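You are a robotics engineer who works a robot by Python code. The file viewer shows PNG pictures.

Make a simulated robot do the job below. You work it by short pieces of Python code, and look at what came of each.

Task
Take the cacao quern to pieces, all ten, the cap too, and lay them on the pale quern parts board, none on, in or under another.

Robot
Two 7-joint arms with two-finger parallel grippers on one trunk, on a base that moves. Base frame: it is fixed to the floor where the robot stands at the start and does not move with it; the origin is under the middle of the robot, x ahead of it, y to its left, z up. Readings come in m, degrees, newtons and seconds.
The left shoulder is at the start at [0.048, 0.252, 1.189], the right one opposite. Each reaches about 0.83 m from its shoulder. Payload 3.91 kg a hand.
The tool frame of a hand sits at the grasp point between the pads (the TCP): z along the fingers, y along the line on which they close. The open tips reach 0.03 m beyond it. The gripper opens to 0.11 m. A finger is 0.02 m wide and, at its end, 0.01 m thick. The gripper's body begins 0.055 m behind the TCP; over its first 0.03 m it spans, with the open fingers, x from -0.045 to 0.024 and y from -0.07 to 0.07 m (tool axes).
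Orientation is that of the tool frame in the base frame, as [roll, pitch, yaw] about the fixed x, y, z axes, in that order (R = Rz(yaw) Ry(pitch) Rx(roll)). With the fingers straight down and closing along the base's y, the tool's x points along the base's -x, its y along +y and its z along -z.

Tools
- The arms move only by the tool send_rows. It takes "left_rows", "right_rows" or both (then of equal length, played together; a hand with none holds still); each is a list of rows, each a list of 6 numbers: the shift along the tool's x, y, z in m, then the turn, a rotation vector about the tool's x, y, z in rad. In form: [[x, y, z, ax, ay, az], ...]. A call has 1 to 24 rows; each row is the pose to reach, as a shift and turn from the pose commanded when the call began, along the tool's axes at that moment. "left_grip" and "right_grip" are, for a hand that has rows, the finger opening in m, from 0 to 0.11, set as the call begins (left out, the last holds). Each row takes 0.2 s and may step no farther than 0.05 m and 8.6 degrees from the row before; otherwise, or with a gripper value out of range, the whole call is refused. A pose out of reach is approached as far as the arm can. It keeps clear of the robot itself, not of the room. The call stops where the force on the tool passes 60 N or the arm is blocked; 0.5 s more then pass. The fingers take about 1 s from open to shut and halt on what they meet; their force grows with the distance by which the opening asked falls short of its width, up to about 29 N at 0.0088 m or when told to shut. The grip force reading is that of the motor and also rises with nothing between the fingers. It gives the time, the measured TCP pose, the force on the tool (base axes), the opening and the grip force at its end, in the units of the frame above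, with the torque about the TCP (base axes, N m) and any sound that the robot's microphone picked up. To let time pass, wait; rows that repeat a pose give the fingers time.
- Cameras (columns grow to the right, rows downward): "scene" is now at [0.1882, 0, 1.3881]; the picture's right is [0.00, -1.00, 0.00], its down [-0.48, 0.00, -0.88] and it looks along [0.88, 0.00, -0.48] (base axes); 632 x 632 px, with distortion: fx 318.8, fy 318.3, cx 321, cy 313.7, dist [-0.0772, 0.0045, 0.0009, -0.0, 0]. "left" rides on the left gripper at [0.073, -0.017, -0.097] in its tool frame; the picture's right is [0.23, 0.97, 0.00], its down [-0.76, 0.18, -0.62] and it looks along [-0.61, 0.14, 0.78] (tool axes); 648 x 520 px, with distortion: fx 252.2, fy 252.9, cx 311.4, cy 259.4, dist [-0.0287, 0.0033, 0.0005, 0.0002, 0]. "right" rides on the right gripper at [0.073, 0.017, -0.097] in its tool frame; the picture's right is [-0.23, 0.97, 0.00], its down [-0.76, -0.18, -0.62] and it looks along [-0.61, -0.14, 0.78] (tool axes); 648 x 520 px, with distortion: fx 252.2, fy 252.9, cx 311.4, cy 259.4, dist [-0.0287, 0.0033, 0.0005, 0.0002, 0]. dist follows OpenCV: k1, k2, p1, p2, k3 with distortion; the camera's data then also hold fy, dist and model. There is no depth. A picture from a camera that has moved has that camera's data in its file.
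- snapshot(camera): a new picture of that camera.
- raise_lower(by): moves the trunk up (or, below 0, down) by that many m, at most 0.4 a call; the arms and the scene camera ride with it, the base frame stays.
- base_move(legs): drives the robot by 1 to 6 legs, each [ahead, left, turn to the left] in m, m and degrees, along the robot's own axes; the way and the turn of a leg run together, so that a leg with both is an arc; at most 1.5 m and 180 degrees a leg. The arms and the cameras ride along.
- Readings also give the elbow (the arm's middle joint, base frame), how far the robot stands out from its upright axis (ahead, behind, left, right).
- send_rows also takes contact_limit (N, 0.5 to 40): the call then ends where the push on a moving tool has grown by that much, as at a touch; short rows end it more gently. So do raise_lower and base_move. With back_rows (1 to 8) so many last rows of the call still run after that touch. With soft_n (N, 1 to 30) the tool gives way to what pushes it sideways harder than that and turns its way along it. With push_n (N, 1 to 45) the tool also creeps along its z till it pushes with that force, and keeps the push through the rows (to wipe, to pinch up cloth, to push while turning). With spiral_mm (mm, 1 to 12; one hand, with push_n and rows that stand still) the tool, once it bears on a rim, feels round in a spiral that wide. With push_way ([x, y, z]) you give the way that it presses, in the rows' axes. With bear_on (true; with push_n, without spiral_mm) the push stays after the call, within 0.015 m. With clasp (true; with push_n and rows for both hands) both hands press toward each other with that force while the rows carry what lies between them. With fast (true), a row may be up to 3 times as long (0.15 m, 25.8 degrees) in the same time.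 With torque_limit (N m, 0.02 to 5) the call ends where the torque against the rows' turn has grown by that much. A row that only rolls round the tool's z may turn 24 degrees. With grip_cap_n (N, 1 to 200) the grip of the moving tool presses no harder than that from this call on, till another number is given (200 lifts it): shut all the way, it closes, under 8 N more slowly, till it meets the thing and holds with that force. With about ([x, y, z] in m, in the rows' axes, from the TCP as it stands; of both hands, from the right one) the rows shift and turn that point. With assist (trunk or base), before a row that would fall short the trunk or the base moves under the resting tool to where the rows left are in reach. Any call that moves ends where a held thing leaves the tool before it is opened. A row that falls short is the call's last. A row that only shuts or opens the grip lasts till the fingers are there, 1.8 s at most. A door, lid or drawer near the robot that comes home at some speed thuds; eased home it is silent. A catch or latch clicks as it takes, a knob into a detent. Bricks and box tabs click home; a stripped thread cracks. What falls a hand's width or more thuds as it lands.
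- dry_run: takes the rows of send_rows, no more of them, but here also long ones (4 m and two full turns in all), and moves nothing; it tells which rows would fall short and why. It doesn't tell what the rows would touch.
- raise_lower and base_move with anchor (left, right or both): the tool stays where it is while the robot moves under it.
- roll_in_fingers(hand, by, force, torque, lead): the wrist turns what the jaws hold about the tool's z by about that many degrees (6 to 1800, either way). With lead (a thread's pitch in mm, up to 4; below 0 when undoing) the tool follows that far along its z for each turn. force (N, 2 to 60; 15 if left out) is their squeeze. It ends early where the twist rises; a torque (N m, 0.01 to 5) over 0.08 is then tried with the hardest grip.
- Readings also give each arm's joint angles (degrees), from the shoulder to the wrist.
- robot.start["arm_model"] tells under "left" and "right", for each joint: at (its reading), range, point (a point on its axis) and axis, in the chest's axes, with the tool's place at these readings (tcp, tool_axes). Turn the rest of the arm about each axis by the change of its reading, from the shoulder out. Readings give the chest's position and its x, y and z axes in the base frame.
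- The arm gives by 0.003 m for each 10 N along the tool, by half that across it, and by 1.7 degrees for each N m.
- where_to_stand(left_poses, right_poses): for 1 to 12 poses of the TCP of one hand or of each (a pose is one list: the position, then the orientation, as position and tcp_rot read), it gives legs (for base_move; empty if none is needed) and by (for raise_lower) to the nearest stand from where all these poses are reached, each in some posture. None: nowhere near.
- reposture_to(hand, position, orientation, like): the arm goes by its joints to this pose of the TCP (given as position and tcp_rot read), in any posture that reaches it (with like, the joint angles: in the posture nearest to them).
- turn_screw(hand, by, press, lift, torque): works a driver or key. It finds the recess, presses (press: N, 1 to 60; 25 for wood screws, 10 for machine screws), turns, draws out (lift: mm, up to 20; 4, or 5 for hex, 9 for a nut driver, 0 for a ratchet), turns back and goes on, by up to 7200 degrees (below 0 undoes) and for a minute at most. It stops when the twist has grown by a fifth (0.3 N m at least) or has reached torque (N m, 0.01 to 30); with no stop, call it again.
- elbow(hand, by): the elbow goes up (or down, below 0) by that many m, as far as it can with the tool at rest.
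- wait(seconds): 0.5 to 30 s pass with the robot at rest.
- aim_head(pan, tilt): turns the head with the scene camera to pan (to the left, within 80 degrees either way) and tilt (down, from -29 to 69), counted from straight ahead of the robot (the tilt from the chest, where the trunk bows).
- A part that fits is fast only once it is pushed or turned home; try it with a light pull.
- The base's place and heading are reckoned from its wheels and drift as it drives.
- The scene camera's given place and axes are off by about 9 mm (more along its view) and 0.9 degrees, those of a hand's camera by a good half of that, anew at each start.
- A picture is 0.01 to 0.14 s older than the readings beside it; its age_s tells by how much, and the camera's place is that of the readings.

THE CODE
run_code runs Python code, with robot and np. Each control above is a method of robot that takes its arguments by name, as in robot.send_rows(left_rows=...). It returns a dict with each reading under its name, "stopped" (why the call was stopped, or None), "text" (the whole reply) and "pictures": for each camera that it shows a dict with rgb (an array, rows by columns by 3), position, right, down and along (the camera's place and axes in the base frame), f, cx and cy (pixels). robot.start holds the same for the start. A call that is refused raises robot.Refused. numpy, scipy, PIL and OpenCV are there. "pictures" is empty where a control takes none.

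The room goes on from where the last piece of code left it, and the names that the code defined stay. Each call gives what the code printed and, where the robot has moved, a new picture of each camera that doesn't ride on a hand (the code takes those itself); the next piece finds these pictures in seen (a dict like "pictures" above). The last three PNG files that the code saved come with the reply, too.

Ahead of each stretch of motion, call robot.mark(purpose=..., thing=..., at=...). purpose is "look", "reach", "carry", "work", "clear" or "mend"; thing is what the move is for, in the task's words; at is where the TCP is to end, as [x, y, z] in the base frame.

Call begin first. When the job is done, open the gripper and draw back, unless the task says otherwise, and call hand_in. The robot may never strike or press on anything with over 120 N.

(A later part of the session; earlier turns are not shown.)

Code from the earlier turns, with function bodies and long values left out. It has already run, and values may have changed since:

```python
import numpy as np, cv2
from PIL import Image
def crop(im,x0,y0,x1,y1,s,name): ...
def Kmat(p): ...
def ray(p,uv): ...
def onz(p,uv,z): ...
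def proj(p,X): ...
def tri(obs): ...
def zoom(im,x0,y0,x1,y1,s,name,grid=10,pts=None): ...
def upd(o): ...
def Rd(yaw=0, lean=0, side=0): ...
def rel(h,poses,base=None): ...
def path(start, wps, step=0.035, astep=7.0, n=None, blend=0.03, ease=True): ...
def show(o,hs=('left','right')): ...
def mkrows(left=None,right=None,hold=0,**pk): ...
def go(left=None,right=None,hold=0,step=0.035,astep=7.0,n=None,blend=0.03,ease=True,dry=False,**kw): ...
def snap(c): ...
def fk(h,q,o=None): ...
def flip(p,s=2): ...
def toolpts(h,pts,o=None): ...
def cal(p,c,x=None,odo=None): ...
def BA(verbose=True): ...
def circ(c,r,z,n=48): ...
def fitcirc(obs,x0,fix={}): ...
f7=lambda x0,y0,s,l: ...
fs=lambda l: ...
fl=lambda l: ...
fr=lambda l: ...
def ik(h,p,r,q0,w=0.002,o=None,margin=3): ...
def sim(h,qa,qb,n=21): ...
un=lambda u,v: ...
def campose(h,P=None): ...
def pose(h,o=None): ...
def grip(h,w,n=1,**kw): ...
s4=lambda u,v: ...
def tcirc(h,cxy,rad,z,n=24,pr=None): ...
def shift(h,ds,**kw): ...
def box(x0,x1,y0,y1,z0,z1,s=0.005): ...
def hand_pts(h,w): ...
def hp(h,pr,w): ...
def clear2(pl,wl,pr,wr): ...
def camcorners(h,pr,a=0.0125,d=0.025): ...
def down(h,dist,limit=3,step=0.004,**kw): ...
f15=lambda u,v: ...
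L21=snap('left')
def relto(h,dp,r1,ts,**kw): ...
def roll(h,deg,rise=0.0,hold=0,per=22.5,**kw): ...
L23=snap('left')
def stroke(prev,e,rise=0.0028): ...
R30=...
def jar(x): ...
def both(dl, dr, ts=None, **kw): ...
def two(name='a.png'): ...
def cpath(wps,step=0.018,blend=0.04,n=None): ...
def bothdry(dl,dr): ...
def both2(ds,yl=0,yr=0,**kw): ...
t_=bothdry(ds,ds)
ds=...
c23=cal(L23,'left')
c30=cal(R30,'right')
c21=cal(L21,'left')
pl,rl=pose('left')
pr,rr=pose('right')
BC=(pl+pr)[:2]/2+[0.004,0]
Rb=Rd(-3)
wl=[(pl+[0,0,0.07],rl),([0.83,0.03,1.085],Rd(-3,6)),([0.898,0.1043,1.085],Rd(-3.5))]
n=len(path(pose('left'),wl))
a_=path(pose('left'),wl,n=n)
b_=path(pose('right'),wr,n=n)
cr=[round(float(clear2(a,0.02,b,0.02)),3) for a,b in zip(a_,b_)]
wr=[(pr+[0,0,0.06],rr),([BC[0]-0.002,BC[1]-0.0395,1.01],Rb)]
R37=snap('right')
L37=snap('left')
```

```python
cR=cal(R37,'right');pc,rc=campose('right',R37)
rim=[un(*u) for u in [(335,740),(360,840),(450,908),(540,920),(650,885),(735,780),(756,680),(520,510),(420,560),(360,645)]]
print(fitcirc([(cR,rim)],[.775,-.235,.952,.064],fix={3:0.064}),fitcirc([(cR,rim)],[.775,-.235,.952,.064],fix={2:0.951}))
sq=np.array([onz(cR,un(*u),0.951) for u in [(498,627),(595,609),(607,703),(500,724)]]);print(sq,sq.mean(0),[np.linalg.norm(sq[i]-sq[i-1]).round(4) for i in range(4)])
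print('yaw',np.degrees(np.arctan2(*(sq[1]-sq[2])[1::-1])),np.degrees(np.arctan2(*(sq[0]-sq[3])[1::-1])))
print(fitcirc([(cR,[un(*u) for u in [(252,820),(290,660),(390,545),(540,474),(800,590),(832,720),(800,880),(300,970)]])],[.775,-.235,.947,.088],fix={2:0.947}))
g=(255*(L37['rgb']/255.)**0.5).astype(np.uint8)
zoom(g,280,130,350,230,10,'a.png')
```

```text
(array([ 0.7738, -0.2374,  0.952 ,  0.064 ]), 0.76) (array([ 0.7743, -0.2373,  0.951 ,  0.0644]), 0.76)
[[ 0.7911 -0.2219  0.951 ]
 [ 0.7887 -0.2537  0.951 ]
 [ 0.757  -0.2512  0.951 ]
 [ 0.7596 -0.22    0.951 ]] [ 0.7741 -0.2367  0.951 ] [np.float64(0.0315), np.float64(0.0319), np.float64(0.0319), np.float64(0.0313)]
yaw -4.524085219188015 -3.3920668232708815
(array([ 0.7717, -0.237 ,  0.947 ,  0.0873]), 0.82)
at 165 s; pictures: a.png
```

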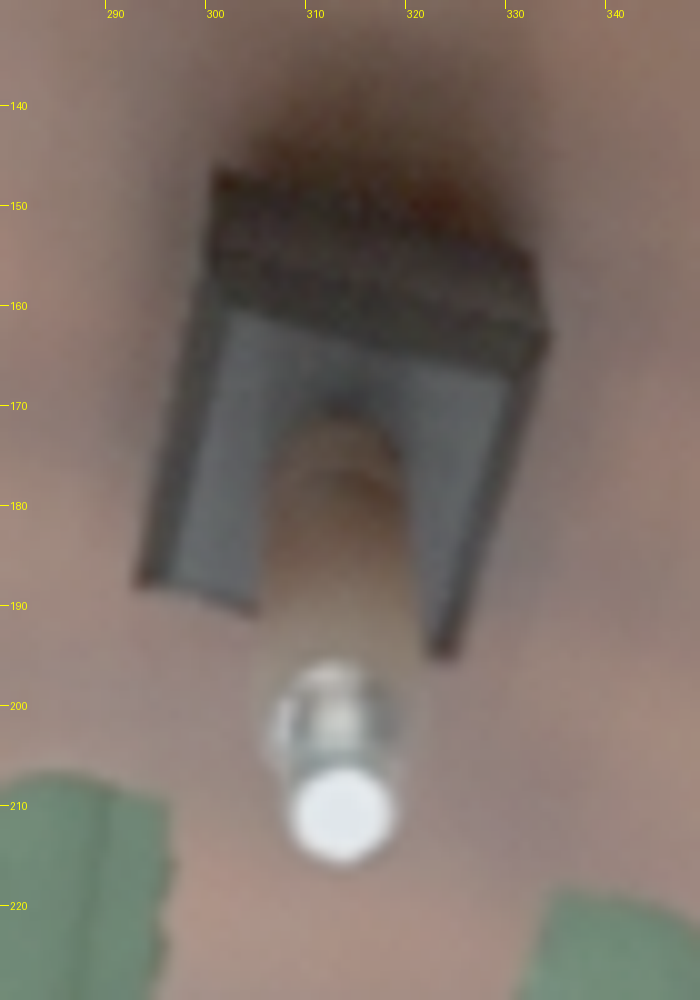

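```python
robot.mark(purpose="reach",thing="lower stone",at=[0.7712,-0.2769,0.954])
d=np.array([0.7712,-0.2769,0.9545])-pc
p,r=pose('right');dr_=(r.inv()*Rd(-4)).as_rotvec()
rows=[list(map(float,np.r_[r.inv().apply([d[0]*min(1,2*t+0.5),d[1]*min(1,2*t+0.5),d[2]*t]),dr_*min(1,2*t+0.5)])) for t in (0.08,0.2,0.33,0.5,0.7,0.88,1)]
o=upd(robot.send_rows(right_rows=rows,right_grip=0.06));show(o,['right'])
R38=snap('right');zoom(R38,200,130,440,310,4,'a.png',grid=20)
if o['stopped'] is None and np.linalg.norm(o['right_force'])<4:
    o=grip('right',0.0)
    if 0.044<o['right_grip_width']<0.052:
        robot.mark(purpose="carry",thing="lower stone",at=[0.867,-0.46,0.947])
        o=shift('right',[[0,0,z] for z in (0.003,0.008,0.013,0.016)])
R39=snap('right');flip(R39).save('b.png')
```

```text
t 167.0 stopped: None
  right [0.77, -0.2753, 0.954] [-179.8, 0.0, 175.7] F [0.6, 0.3, 0.4] M [0.02, -0.01, 0.01] w 0.06 gf 0.0 q [95.4, 55.1, -83.8, 109.0, -98.8, 88.2, -121.8] el [0.5654, -0.5078, 1.1623]
  >> right joints allow a turn about the tool's z of: [290.0, -50.0]
  >> stops so far: 1
t 168.0 stopped: None
  right [0.77, -0.2751, 0.954] [-179.9, 0.0, 175.7] F [-0.1, 0.2, 0.8] M [-0.02, 0.05, -0.02] w 0.0491 gf 28.9 q [95.4, 55.0, -83.8, 109.0, -98.8, 88.2, -121.8] el [0.5669, -0.5093, 1.1594]
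  >> right joints allow a turn about the tool's z of: [290.0, -50.0]
  >> stops so far: 1
t 169.1 stopped: None
  right [0.7702, -0.2779, 0.9699] [-179.9, -0.3, 175.7] F [-0.3, 0.8, -7.5] M [-0.33, 0.02, 0.0] w 0.0491 gf 29.1 q [96.8, 55.2, -82.8, 109.2, -97.2, 90.1, -121.9] el [0.5662, -0.5043, 1.1646]
  >> right joints allow a turn about the tool's z of: [290.0, -50.0]
  >> stops so far: 1
at 169 s; pictures: scene, a.png, b.png
```

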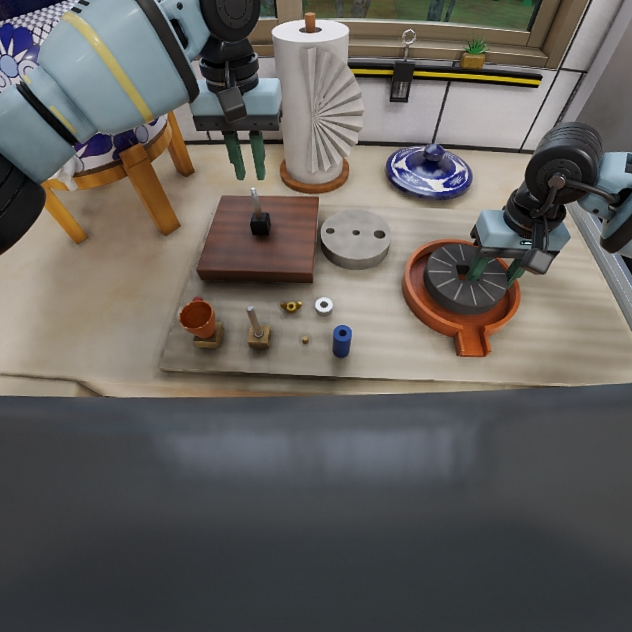

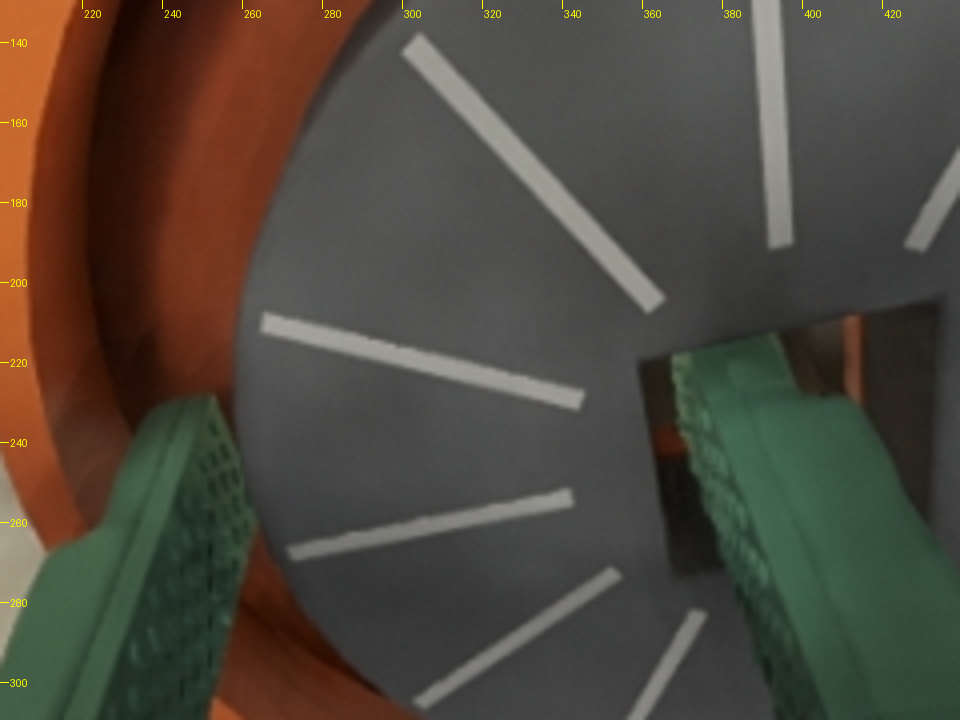

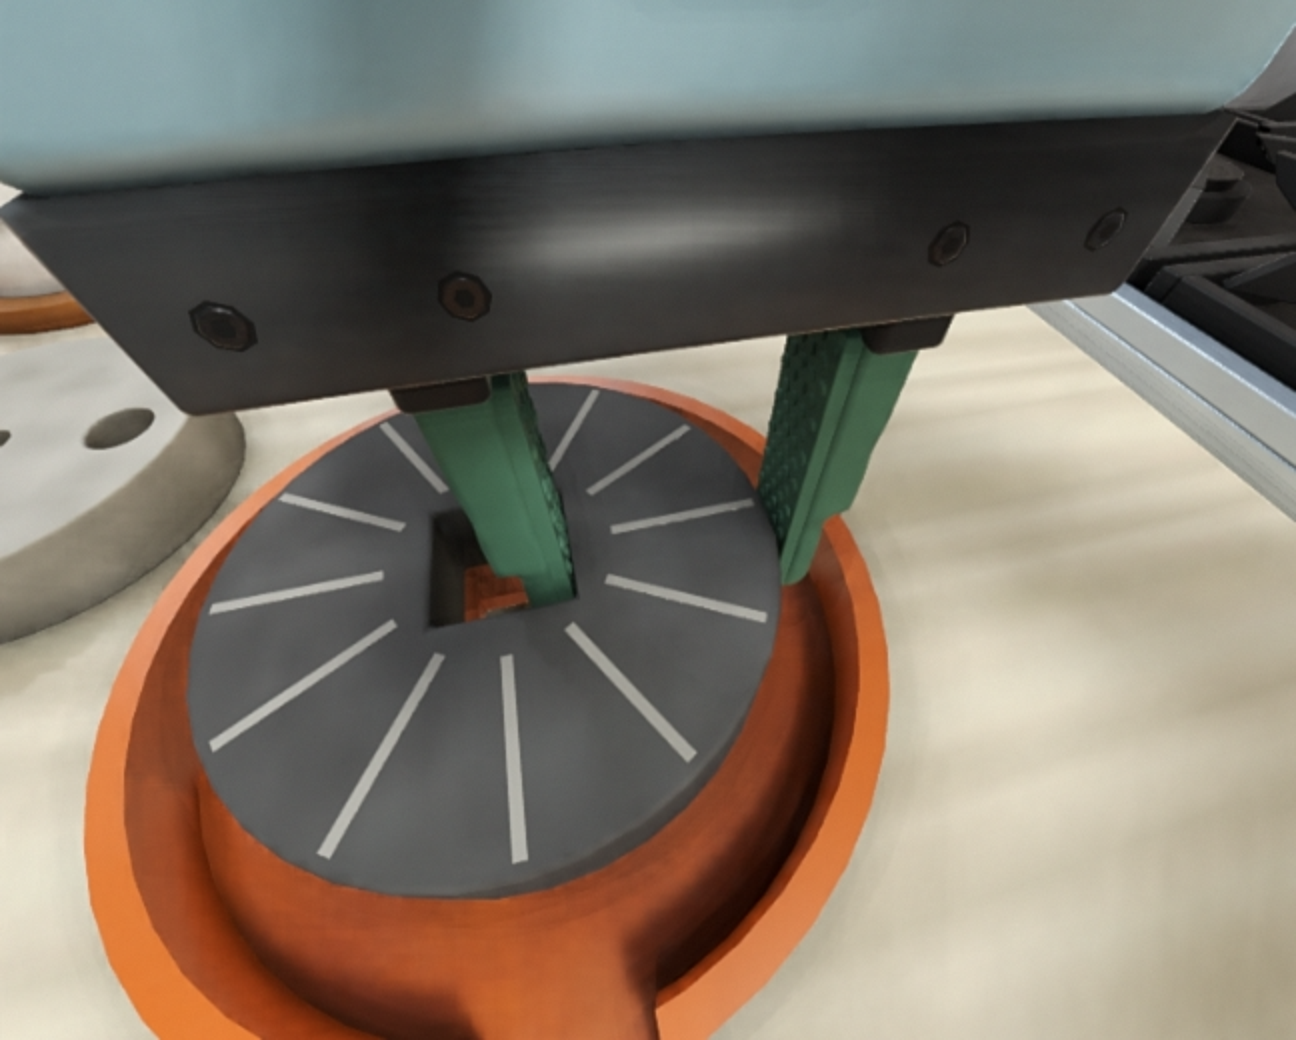

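```python
p0,r0=pose('right')
wp=[([p0[0],p0[1],0.998],r0),([0.865,-0.457,0.996],r0),([0.867,-0.46,0.956],r0)]
d_=go(right=wp,step=0.017,blend=0.018,dry=True)
if 'every row' in d_['text']:
    o=go(right=wp,step=0.017,blend=0.018)
    if o['stopped'] is None and o['right_force'][2]<-5:
        o=down('right',0.018,limit=6,step=0.003)
R40=snap('right');flip(R40).save('a.png')
```

```text
every row is in reach
t 173.7 stopped: None
  right [0.8675, -0.4589, 0.9578] [-179.9, -0.3, 175.7] F [0.2, -0.4, -7.0] M [-0.28, 0.06, 0.0] w 0.0491 gf 28.6 q [97.0, 55.5, -81.2, 70.4, -96.1, 87.2, -160.9] el [0.5627, -0.5055, 1.1668]
  >> right joints allow a turn about the tool's z of: [330.0, -10.0]
  >> stops so far: 1
t 175.3 stopped: stopped in row 6 (right hand): the force on the tool changed by as much as was asked; the commanded pose now lies on the row's line, as far along as the tool got
  right [0.8678, -0.4582, 0.9459] [-180.0, -0.2, 175.7] F [0.0, 1.1, -5.8] M [-0.34, 0.01, 0.02] w 0.0491 gf 29.0 q [95.8, 55.3, -81.3, 69.9, -96.3, 85.9, -161.2] el [0.5642, -0.5092, 1.1634]
  >> right joints allow a turn about the tool's z of: [330.0, -10.0]
  >> stops so far: 1
  >> stopped in row 6 (right hand): the force on the tool changed by as much as was asked; the commanded pose now lies on the row's line, as far along as the tool got
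at 175 s; pictures: scene, a.png
```

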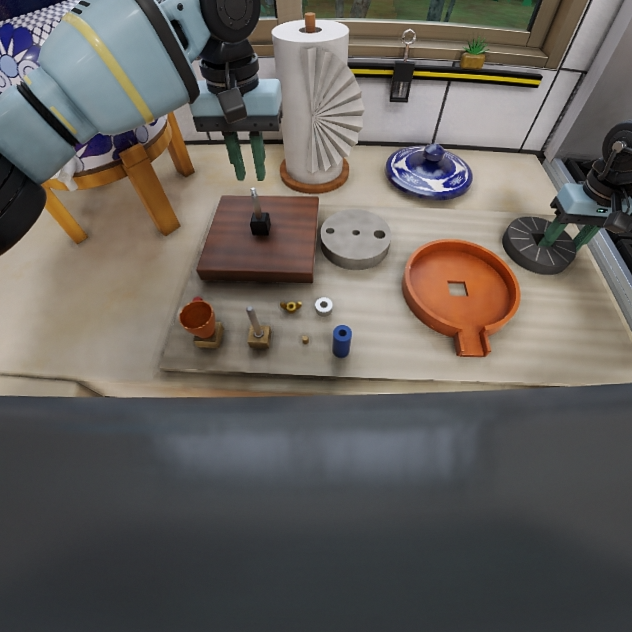

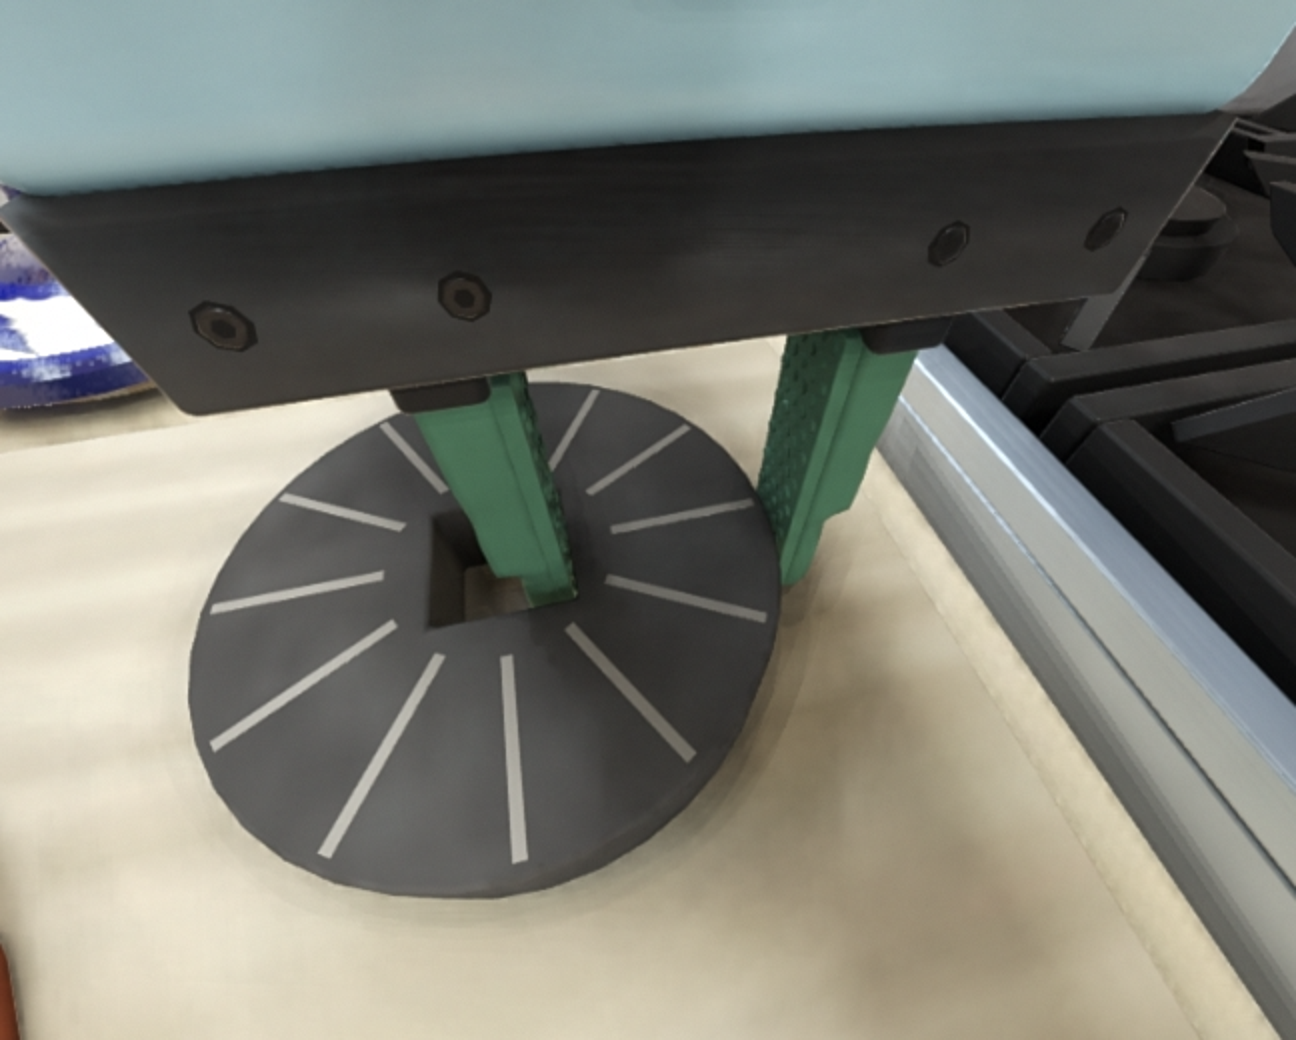

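```python
robot.mark(purpose="clear",thing="lower stone",at=[0.76,-0.33,1.09])
shift('right',[[0,0,-0.0008]]*2,right_grip=0.06)
p0,r0=pose('right')
go(right=[(p0+[0,0,0.07],r0),([0.76,-0.33,1.09],Rd(10,5))],blend=0.025)
L41=snap('left');cL=cal(L41,'left');pc,rc=campose('left',L41)
st=onz(cL,(313.7,211),1.0358);d=np.r_[(st-pc)[:2],1.022-pc[2]];print(d)
robot.mark(purpose="reach",thing="spindle of the base",at=[0.898,0.1043,1.022])
o=shift('left',[[d[0]*min(1,2.5*t),d[1]*min(1,2.5*t),d[2]*t] for t in (0.15,0.4,0.7,0.92,1)],left_grip=0.026)
if np.linalg.norm(o['left_force'])<3:
    grip('left',0.0)
    L42=snap('left');R42=snap('right')
    robot.mark(purpose="work",thing="spindle of the base",at=[0.898,0.1043,1.03])
    o=shift('left',[[0,0,0.002*i] for i in range(1,6)],contact_limit=18)
    L43=snap('left');R43=snap('right')
    Image.fromarray(np.hstack([L42['rgb'][::-1,::-1],L43['rgb'][::-1,::-1]])).save('a.png')
    Image.fromarray(np.hstack([R42['rgb'][::-1,::-1],R43['rgb'][::-1,::-1]])).save('b.png')
```

```text
t 176.9 stopped: None
  right [0.867, -0.4596, 0.9439] [-180.0, -0.2, 175.7] F [0.0, -0.3, -0.1] M [0.03, 0.01, -0.04] w 0.0601 gf 0.2 q [95.6, 55.2, -81.3, 69.6, -96.3, 85.6, -161.4] el [0.5649, -0.504, 1.1609]
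  >> right joints allow a turn about the tool's z of: [330.0, -10.0]
  >> stops so far: 1
t 179.2 stopped: None
  right [0.7595, -0.3299, 1.0907] [-179.8, 5.2, -169.9] F [0.3, 0.4, -0.1] M [0.01, 0.04, -0.02] w 0.0601 gf 0.1 q [105.6, 64.3, -73.0, 112.7, -89.1, 99.8, -141.8] el [0.5267, -0.5392, 1.207]
  >> right joints allow a turn about the tool's z of: [310.0, -30.0]
  >> stops so far: 1
[ 0.0006  0.0017 -0.0629]
t 180.5 stopped: None
  left [0.8999, 0.1045, 1.0205] [179.6, -0.2, 176.5] F [0.3, 0.4, 0.1] M [0.01, 0.0, 0.0] w 0.0265 gf 0.1 q [101.3, 15.1, -75.4, 66.0, 78.1, -98.9, 45.4] el [0.6796, 0.3119, 1.1722]
  >> left joints allow a turn about the tool's z of: [210.0, -130.0]
  >> stops so far: 1
t 181.5 stopped: None
  left [0.8998, 0.1047, 1.0204] [179.8, -0.1, 176.7] F [-1.0, 1.3, 0.5] M [-0.18, 0.06, -0.03] w 0.0117 gf 28.7 q [101.2, 15.2, -75.3, 66.1, 78.2, -98.8, 45.4] el [0.679, 0.3134, 1.1715]
  >> left joints allow a turn about the tool's z of: [210.0, -130.0]
  >> stops so far: 1
t 183.6 stopped: None
  left [0.901, 0.1047, 1.03] [179.6, -0.3, 176.5] F [-0.5, -0.6, -14.4] M [-0.04, -0.06, 0.0] w 0.0117 gf 29.2 q [102.1, 15.1, -74.9, 66.2, 78.4, -99.9, 45.6] el [0.6798, 0.3109, 1.1779]
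  >> left joints allow a turn about the tool's z of: [210.0, -130.0]
  >> stops so far: 1
at 184 s; pictures: scene, a.png, b.png
```

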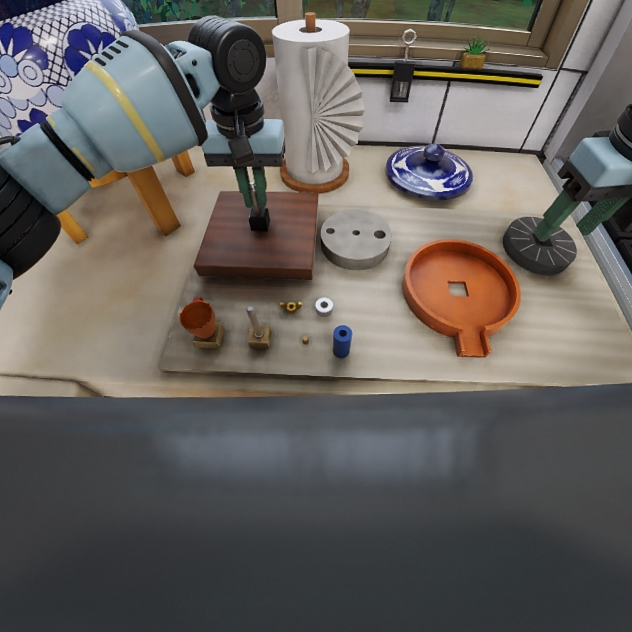

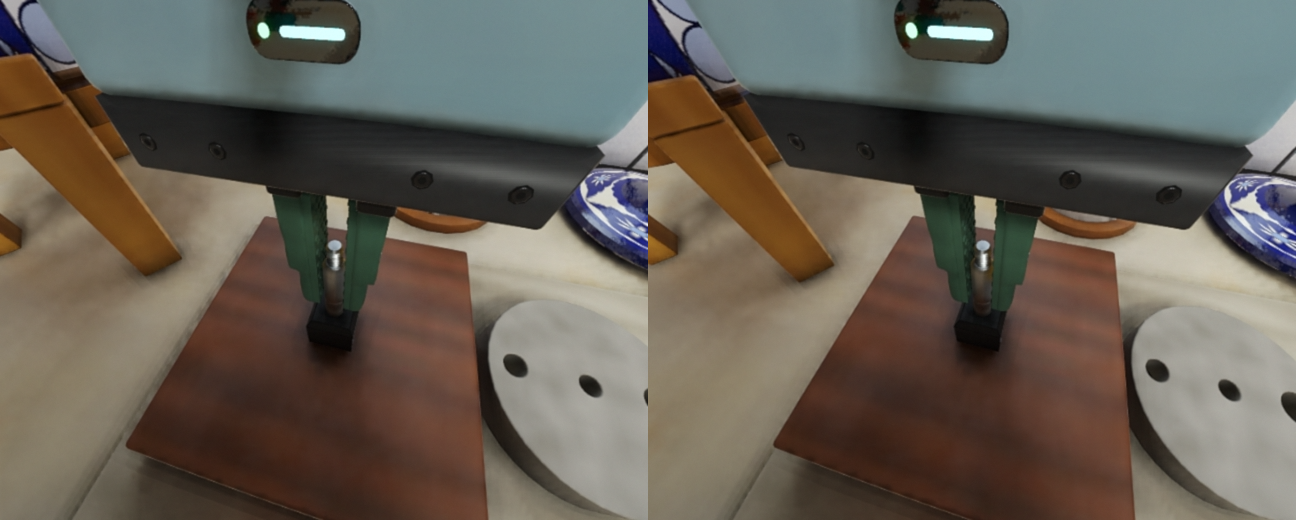

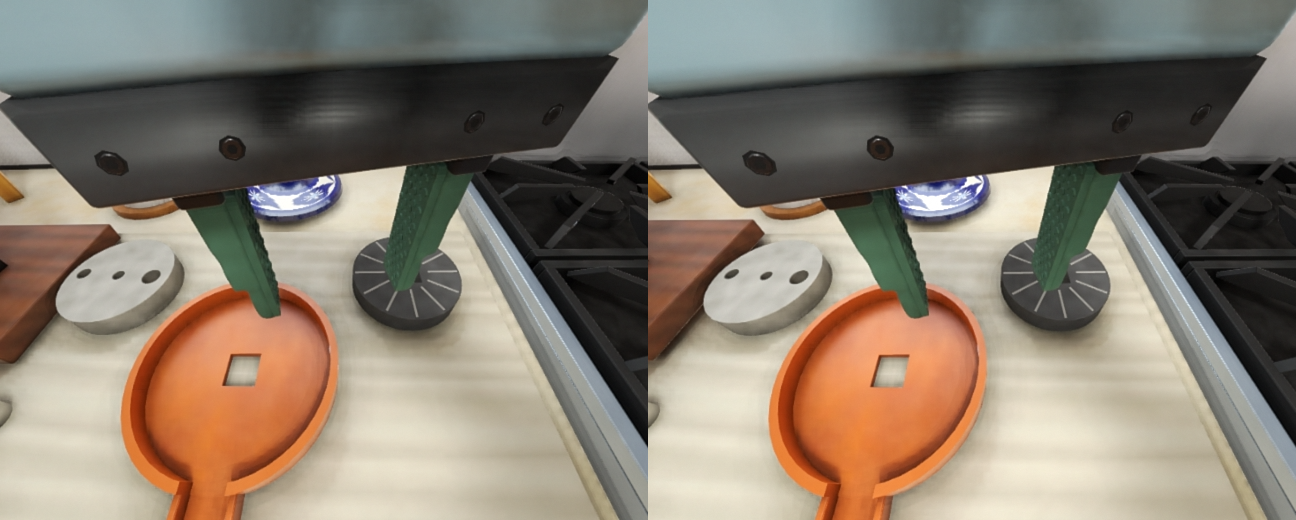

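```python
robot.mark(purpose="carry",thing="base with its spindle",at=[0.896,0.1125,1.02])
o=shift('left',[[-0.002,0.004,0],[-0.004,0.008,-0.002],[-0.004,0.008,-0.005],[-0.004,0.008,-0.008],[-0.004,0.008,-0.0105],[-0.004,0.008,-0.013]],contact_limit=14)
L44=snap('left');flip(L44).save('a.png')
```

```text
t 185.1 stopped: None
  left [0.8959, 0.113, 1.0203] [180.0, -0.2, 176.6] F [1.6, 2.6, -6.0] M [-0.25, 0.14, -0.04] w 0.0117 gf 29.2 q [100.6, 17.1, -74.6, 68.7, 78.1, -99.3, 45.9] el [0.6738, 0.325, 1.1684]
  >> left joints allow a turn about the tool's z of: [210.0, -130.0]
  >> stops so far: 1
at 185 s; pictures: scene, a.png
```

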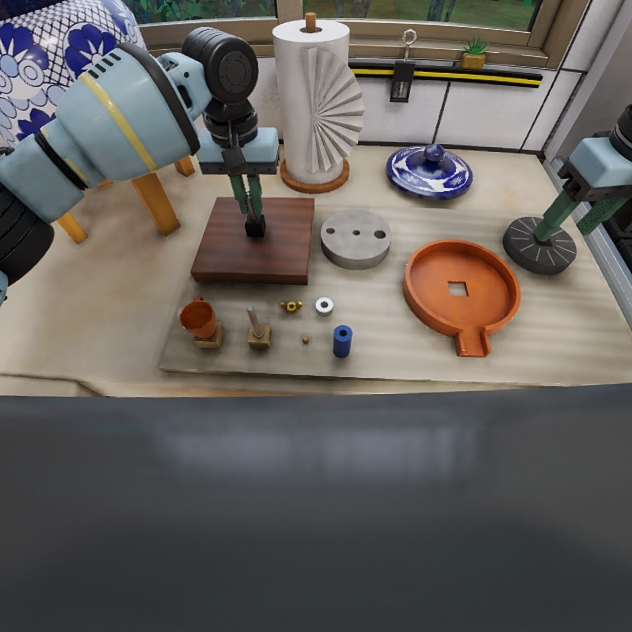

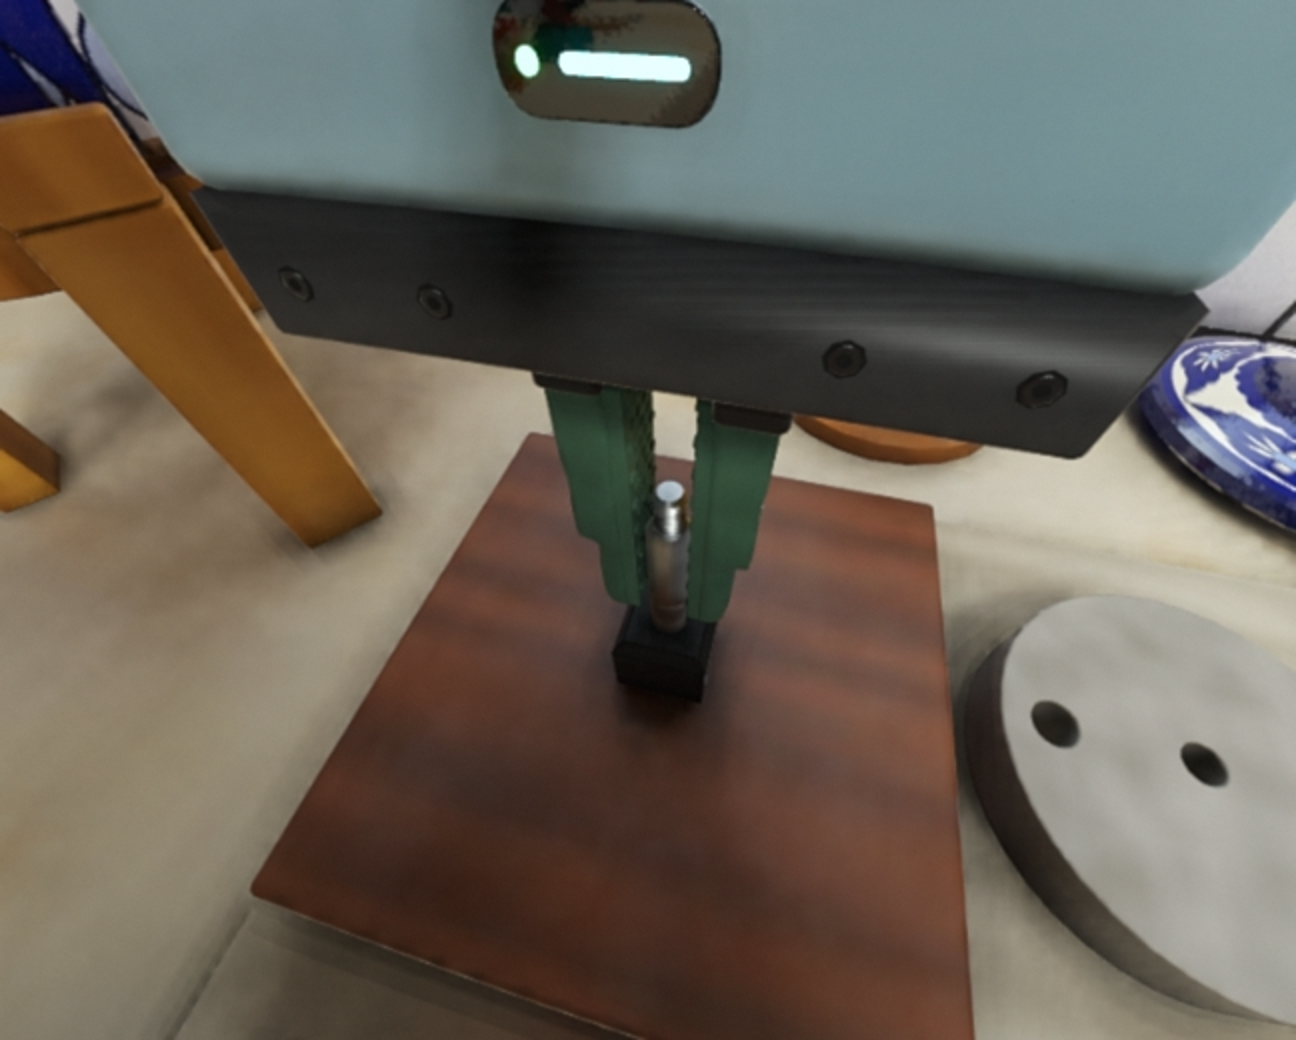

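```python
robot.mark(purpose="clear",thing="base with its spindle",at=[0.74,0.22,1.16])
shift('left',[[0,0,-0.001]]*2,left_grip=0.05)
p0,r0=pose('left')
wp=[(p0+[0,0,0.085],r0),([0.74,0.22,1.16],Rd(-10))]
d_=go(left=wp,blend=0.025,dry=True)
if 'every row' in d_['text']: go(left=wp,blend=0.025,left_grip=0.08)
Sf=snap('scene');Lf=snap('left');Rf=snap('right')
zoom(Sf,140,160,632,400,3,'a.png',grid=0);flip(Lf).save('b.png');flip(Rf).save('c.png')
```

```text
t 186.5 stopped: None
  left [0.8957, 0.1133, 1.0154] [179.5, -0.2, 176.6] F [0.2, 0.3, 0.3] M [0.0, 0.01, 0.0] w 0.0501 gf 0.0 q [100.4, 16.8, -75.0, 68.3, 77.7, -99.2, 45.8] el [0.6753, 0.3239, 1.1666]
  >> left joints allow a turn about the tool's z of: [210.0, -130.0]
  >> stops so far: 1
every row is in reach
t 189.0 stopped: None
  left [0.7393, 0.2193, 1.159] [-180.0, 0.4, 169.8] F [-0.2, 0.4, 0.4] M [-0.01, 0.02, 0.01] w 0.0797 gf 0.0 q [121.6, 47.3, -80.4, 111.0, 104.9, -104.1, 55.8] el [0.5923, 0.48, 1.2638]
  >> left joints allow a turn about the tool's z of: [230.0, -120.0]
  >> stops so far: 1
at 189 s; pictures: scene, a.png, b.png, c.png
```

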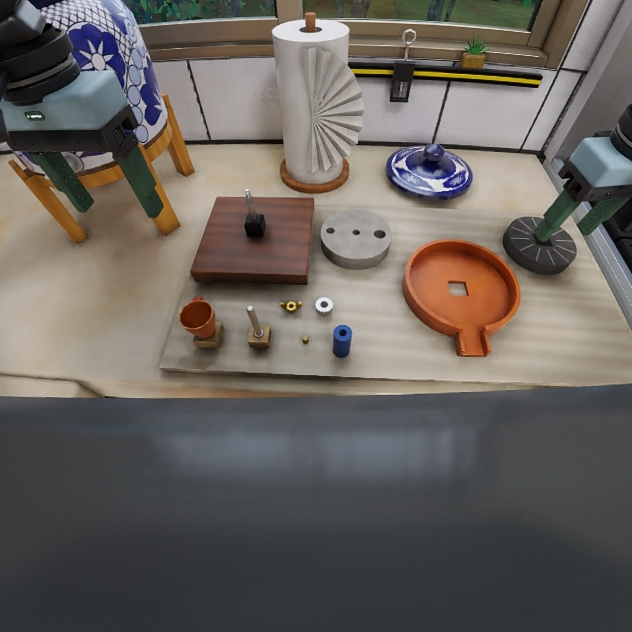

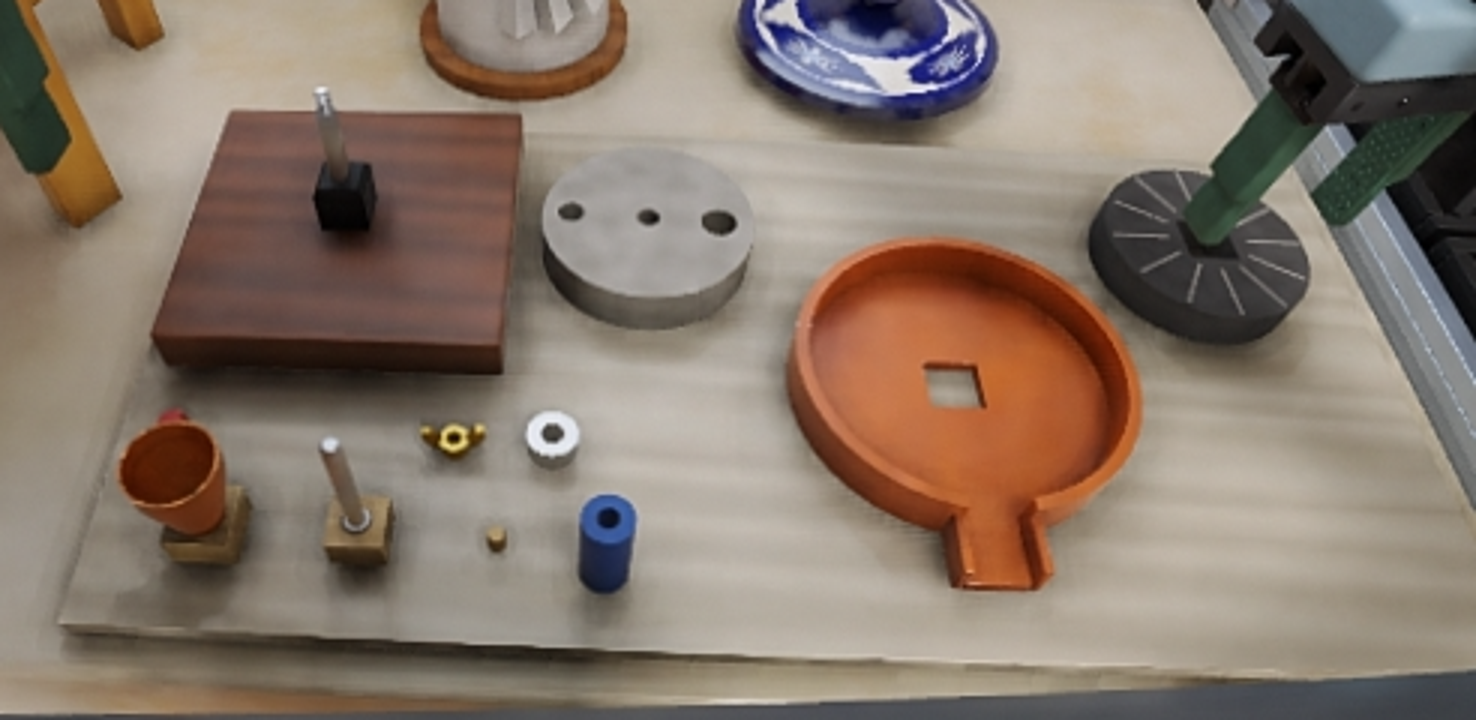

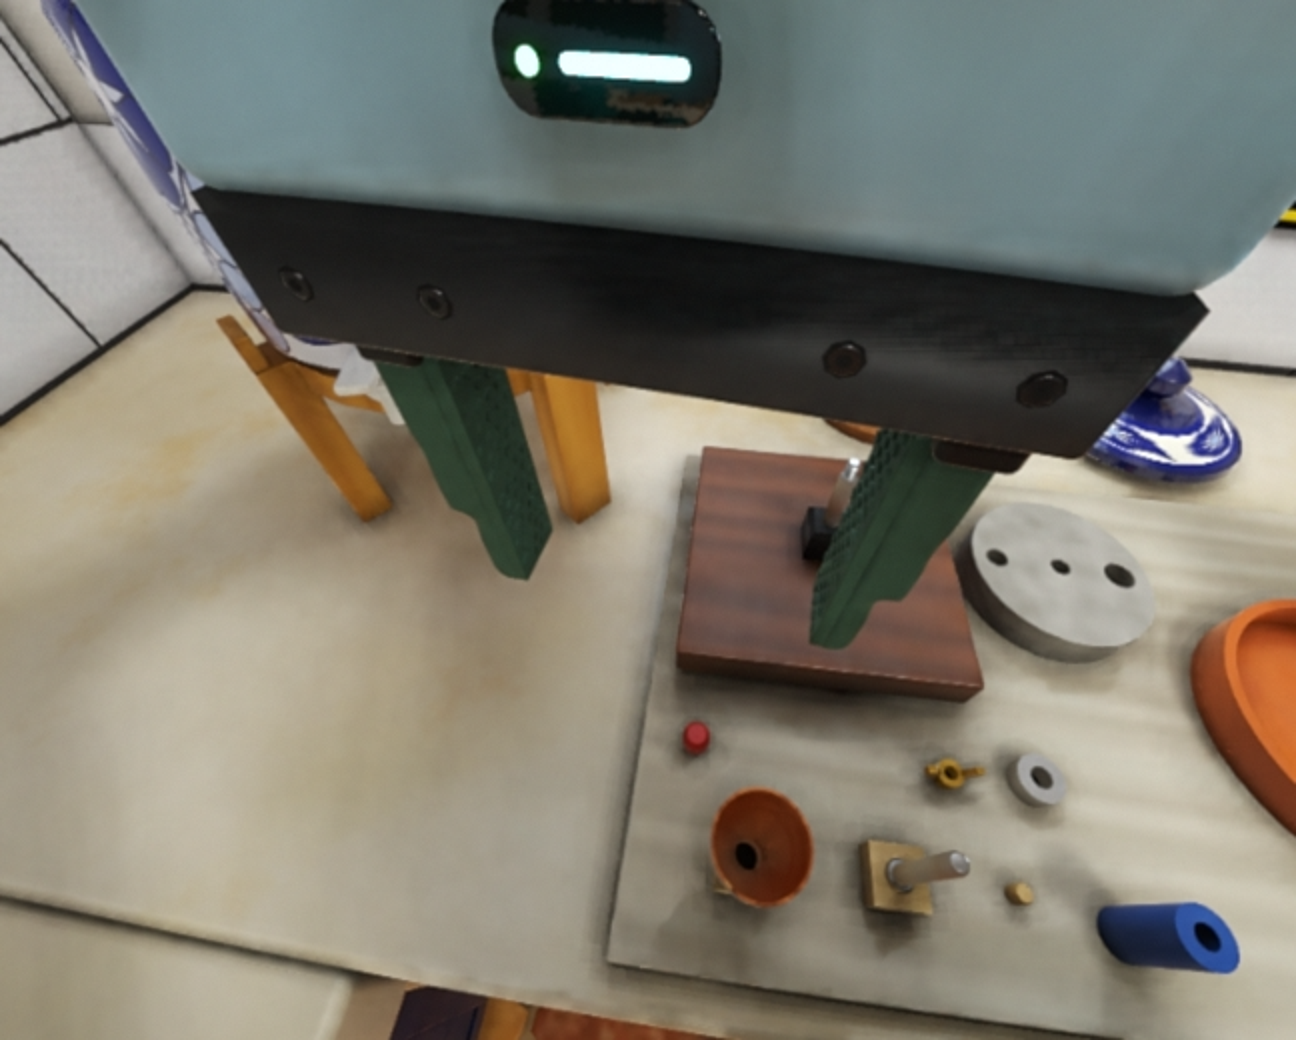

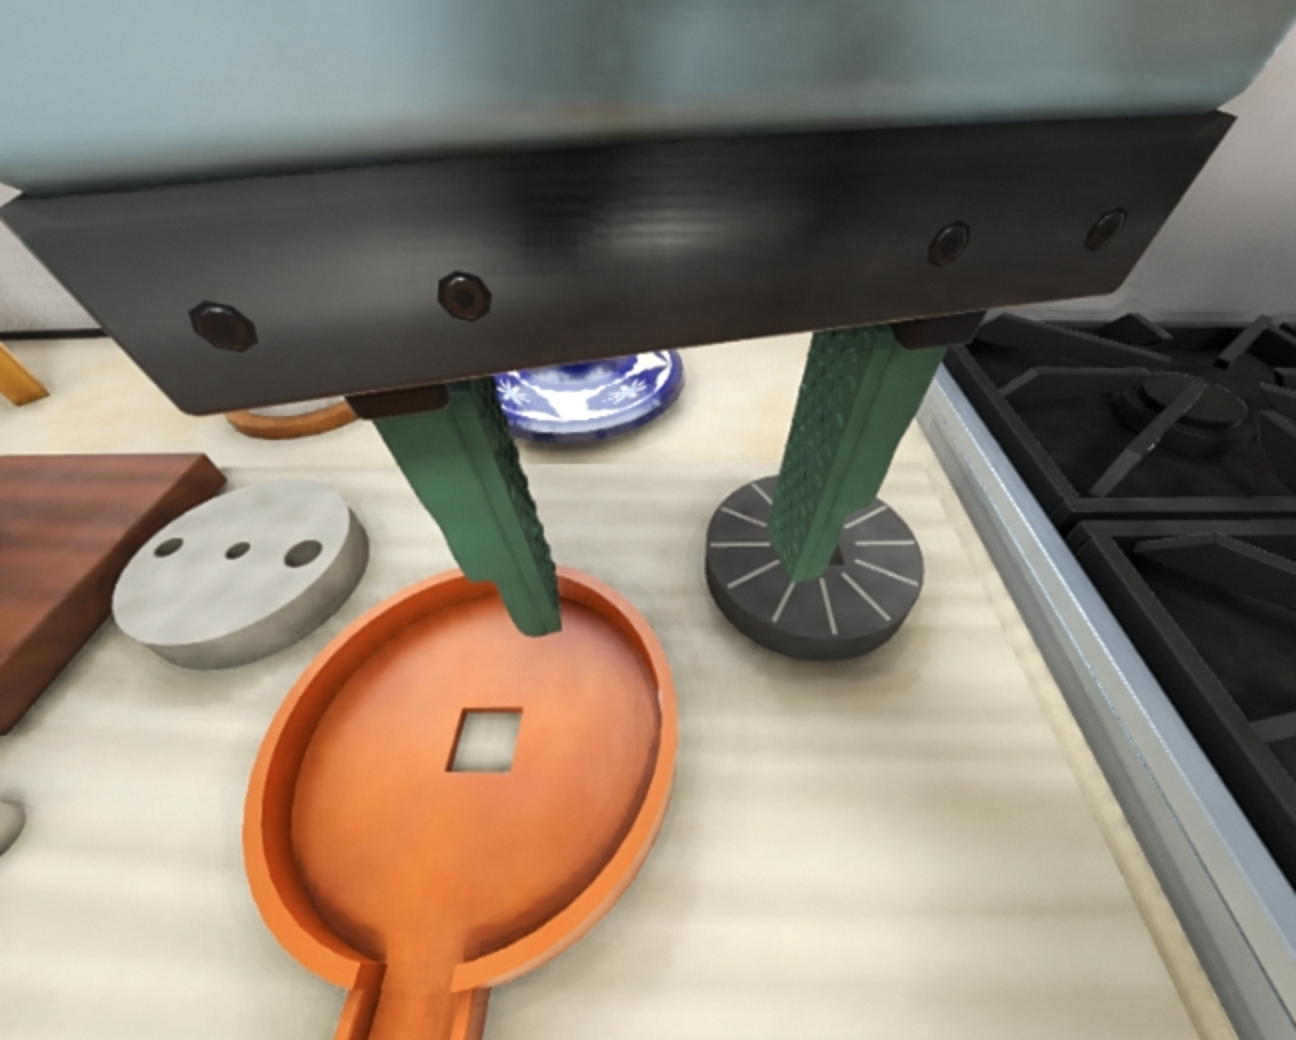

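Request:
hand_in()

```text
Handed in.
```

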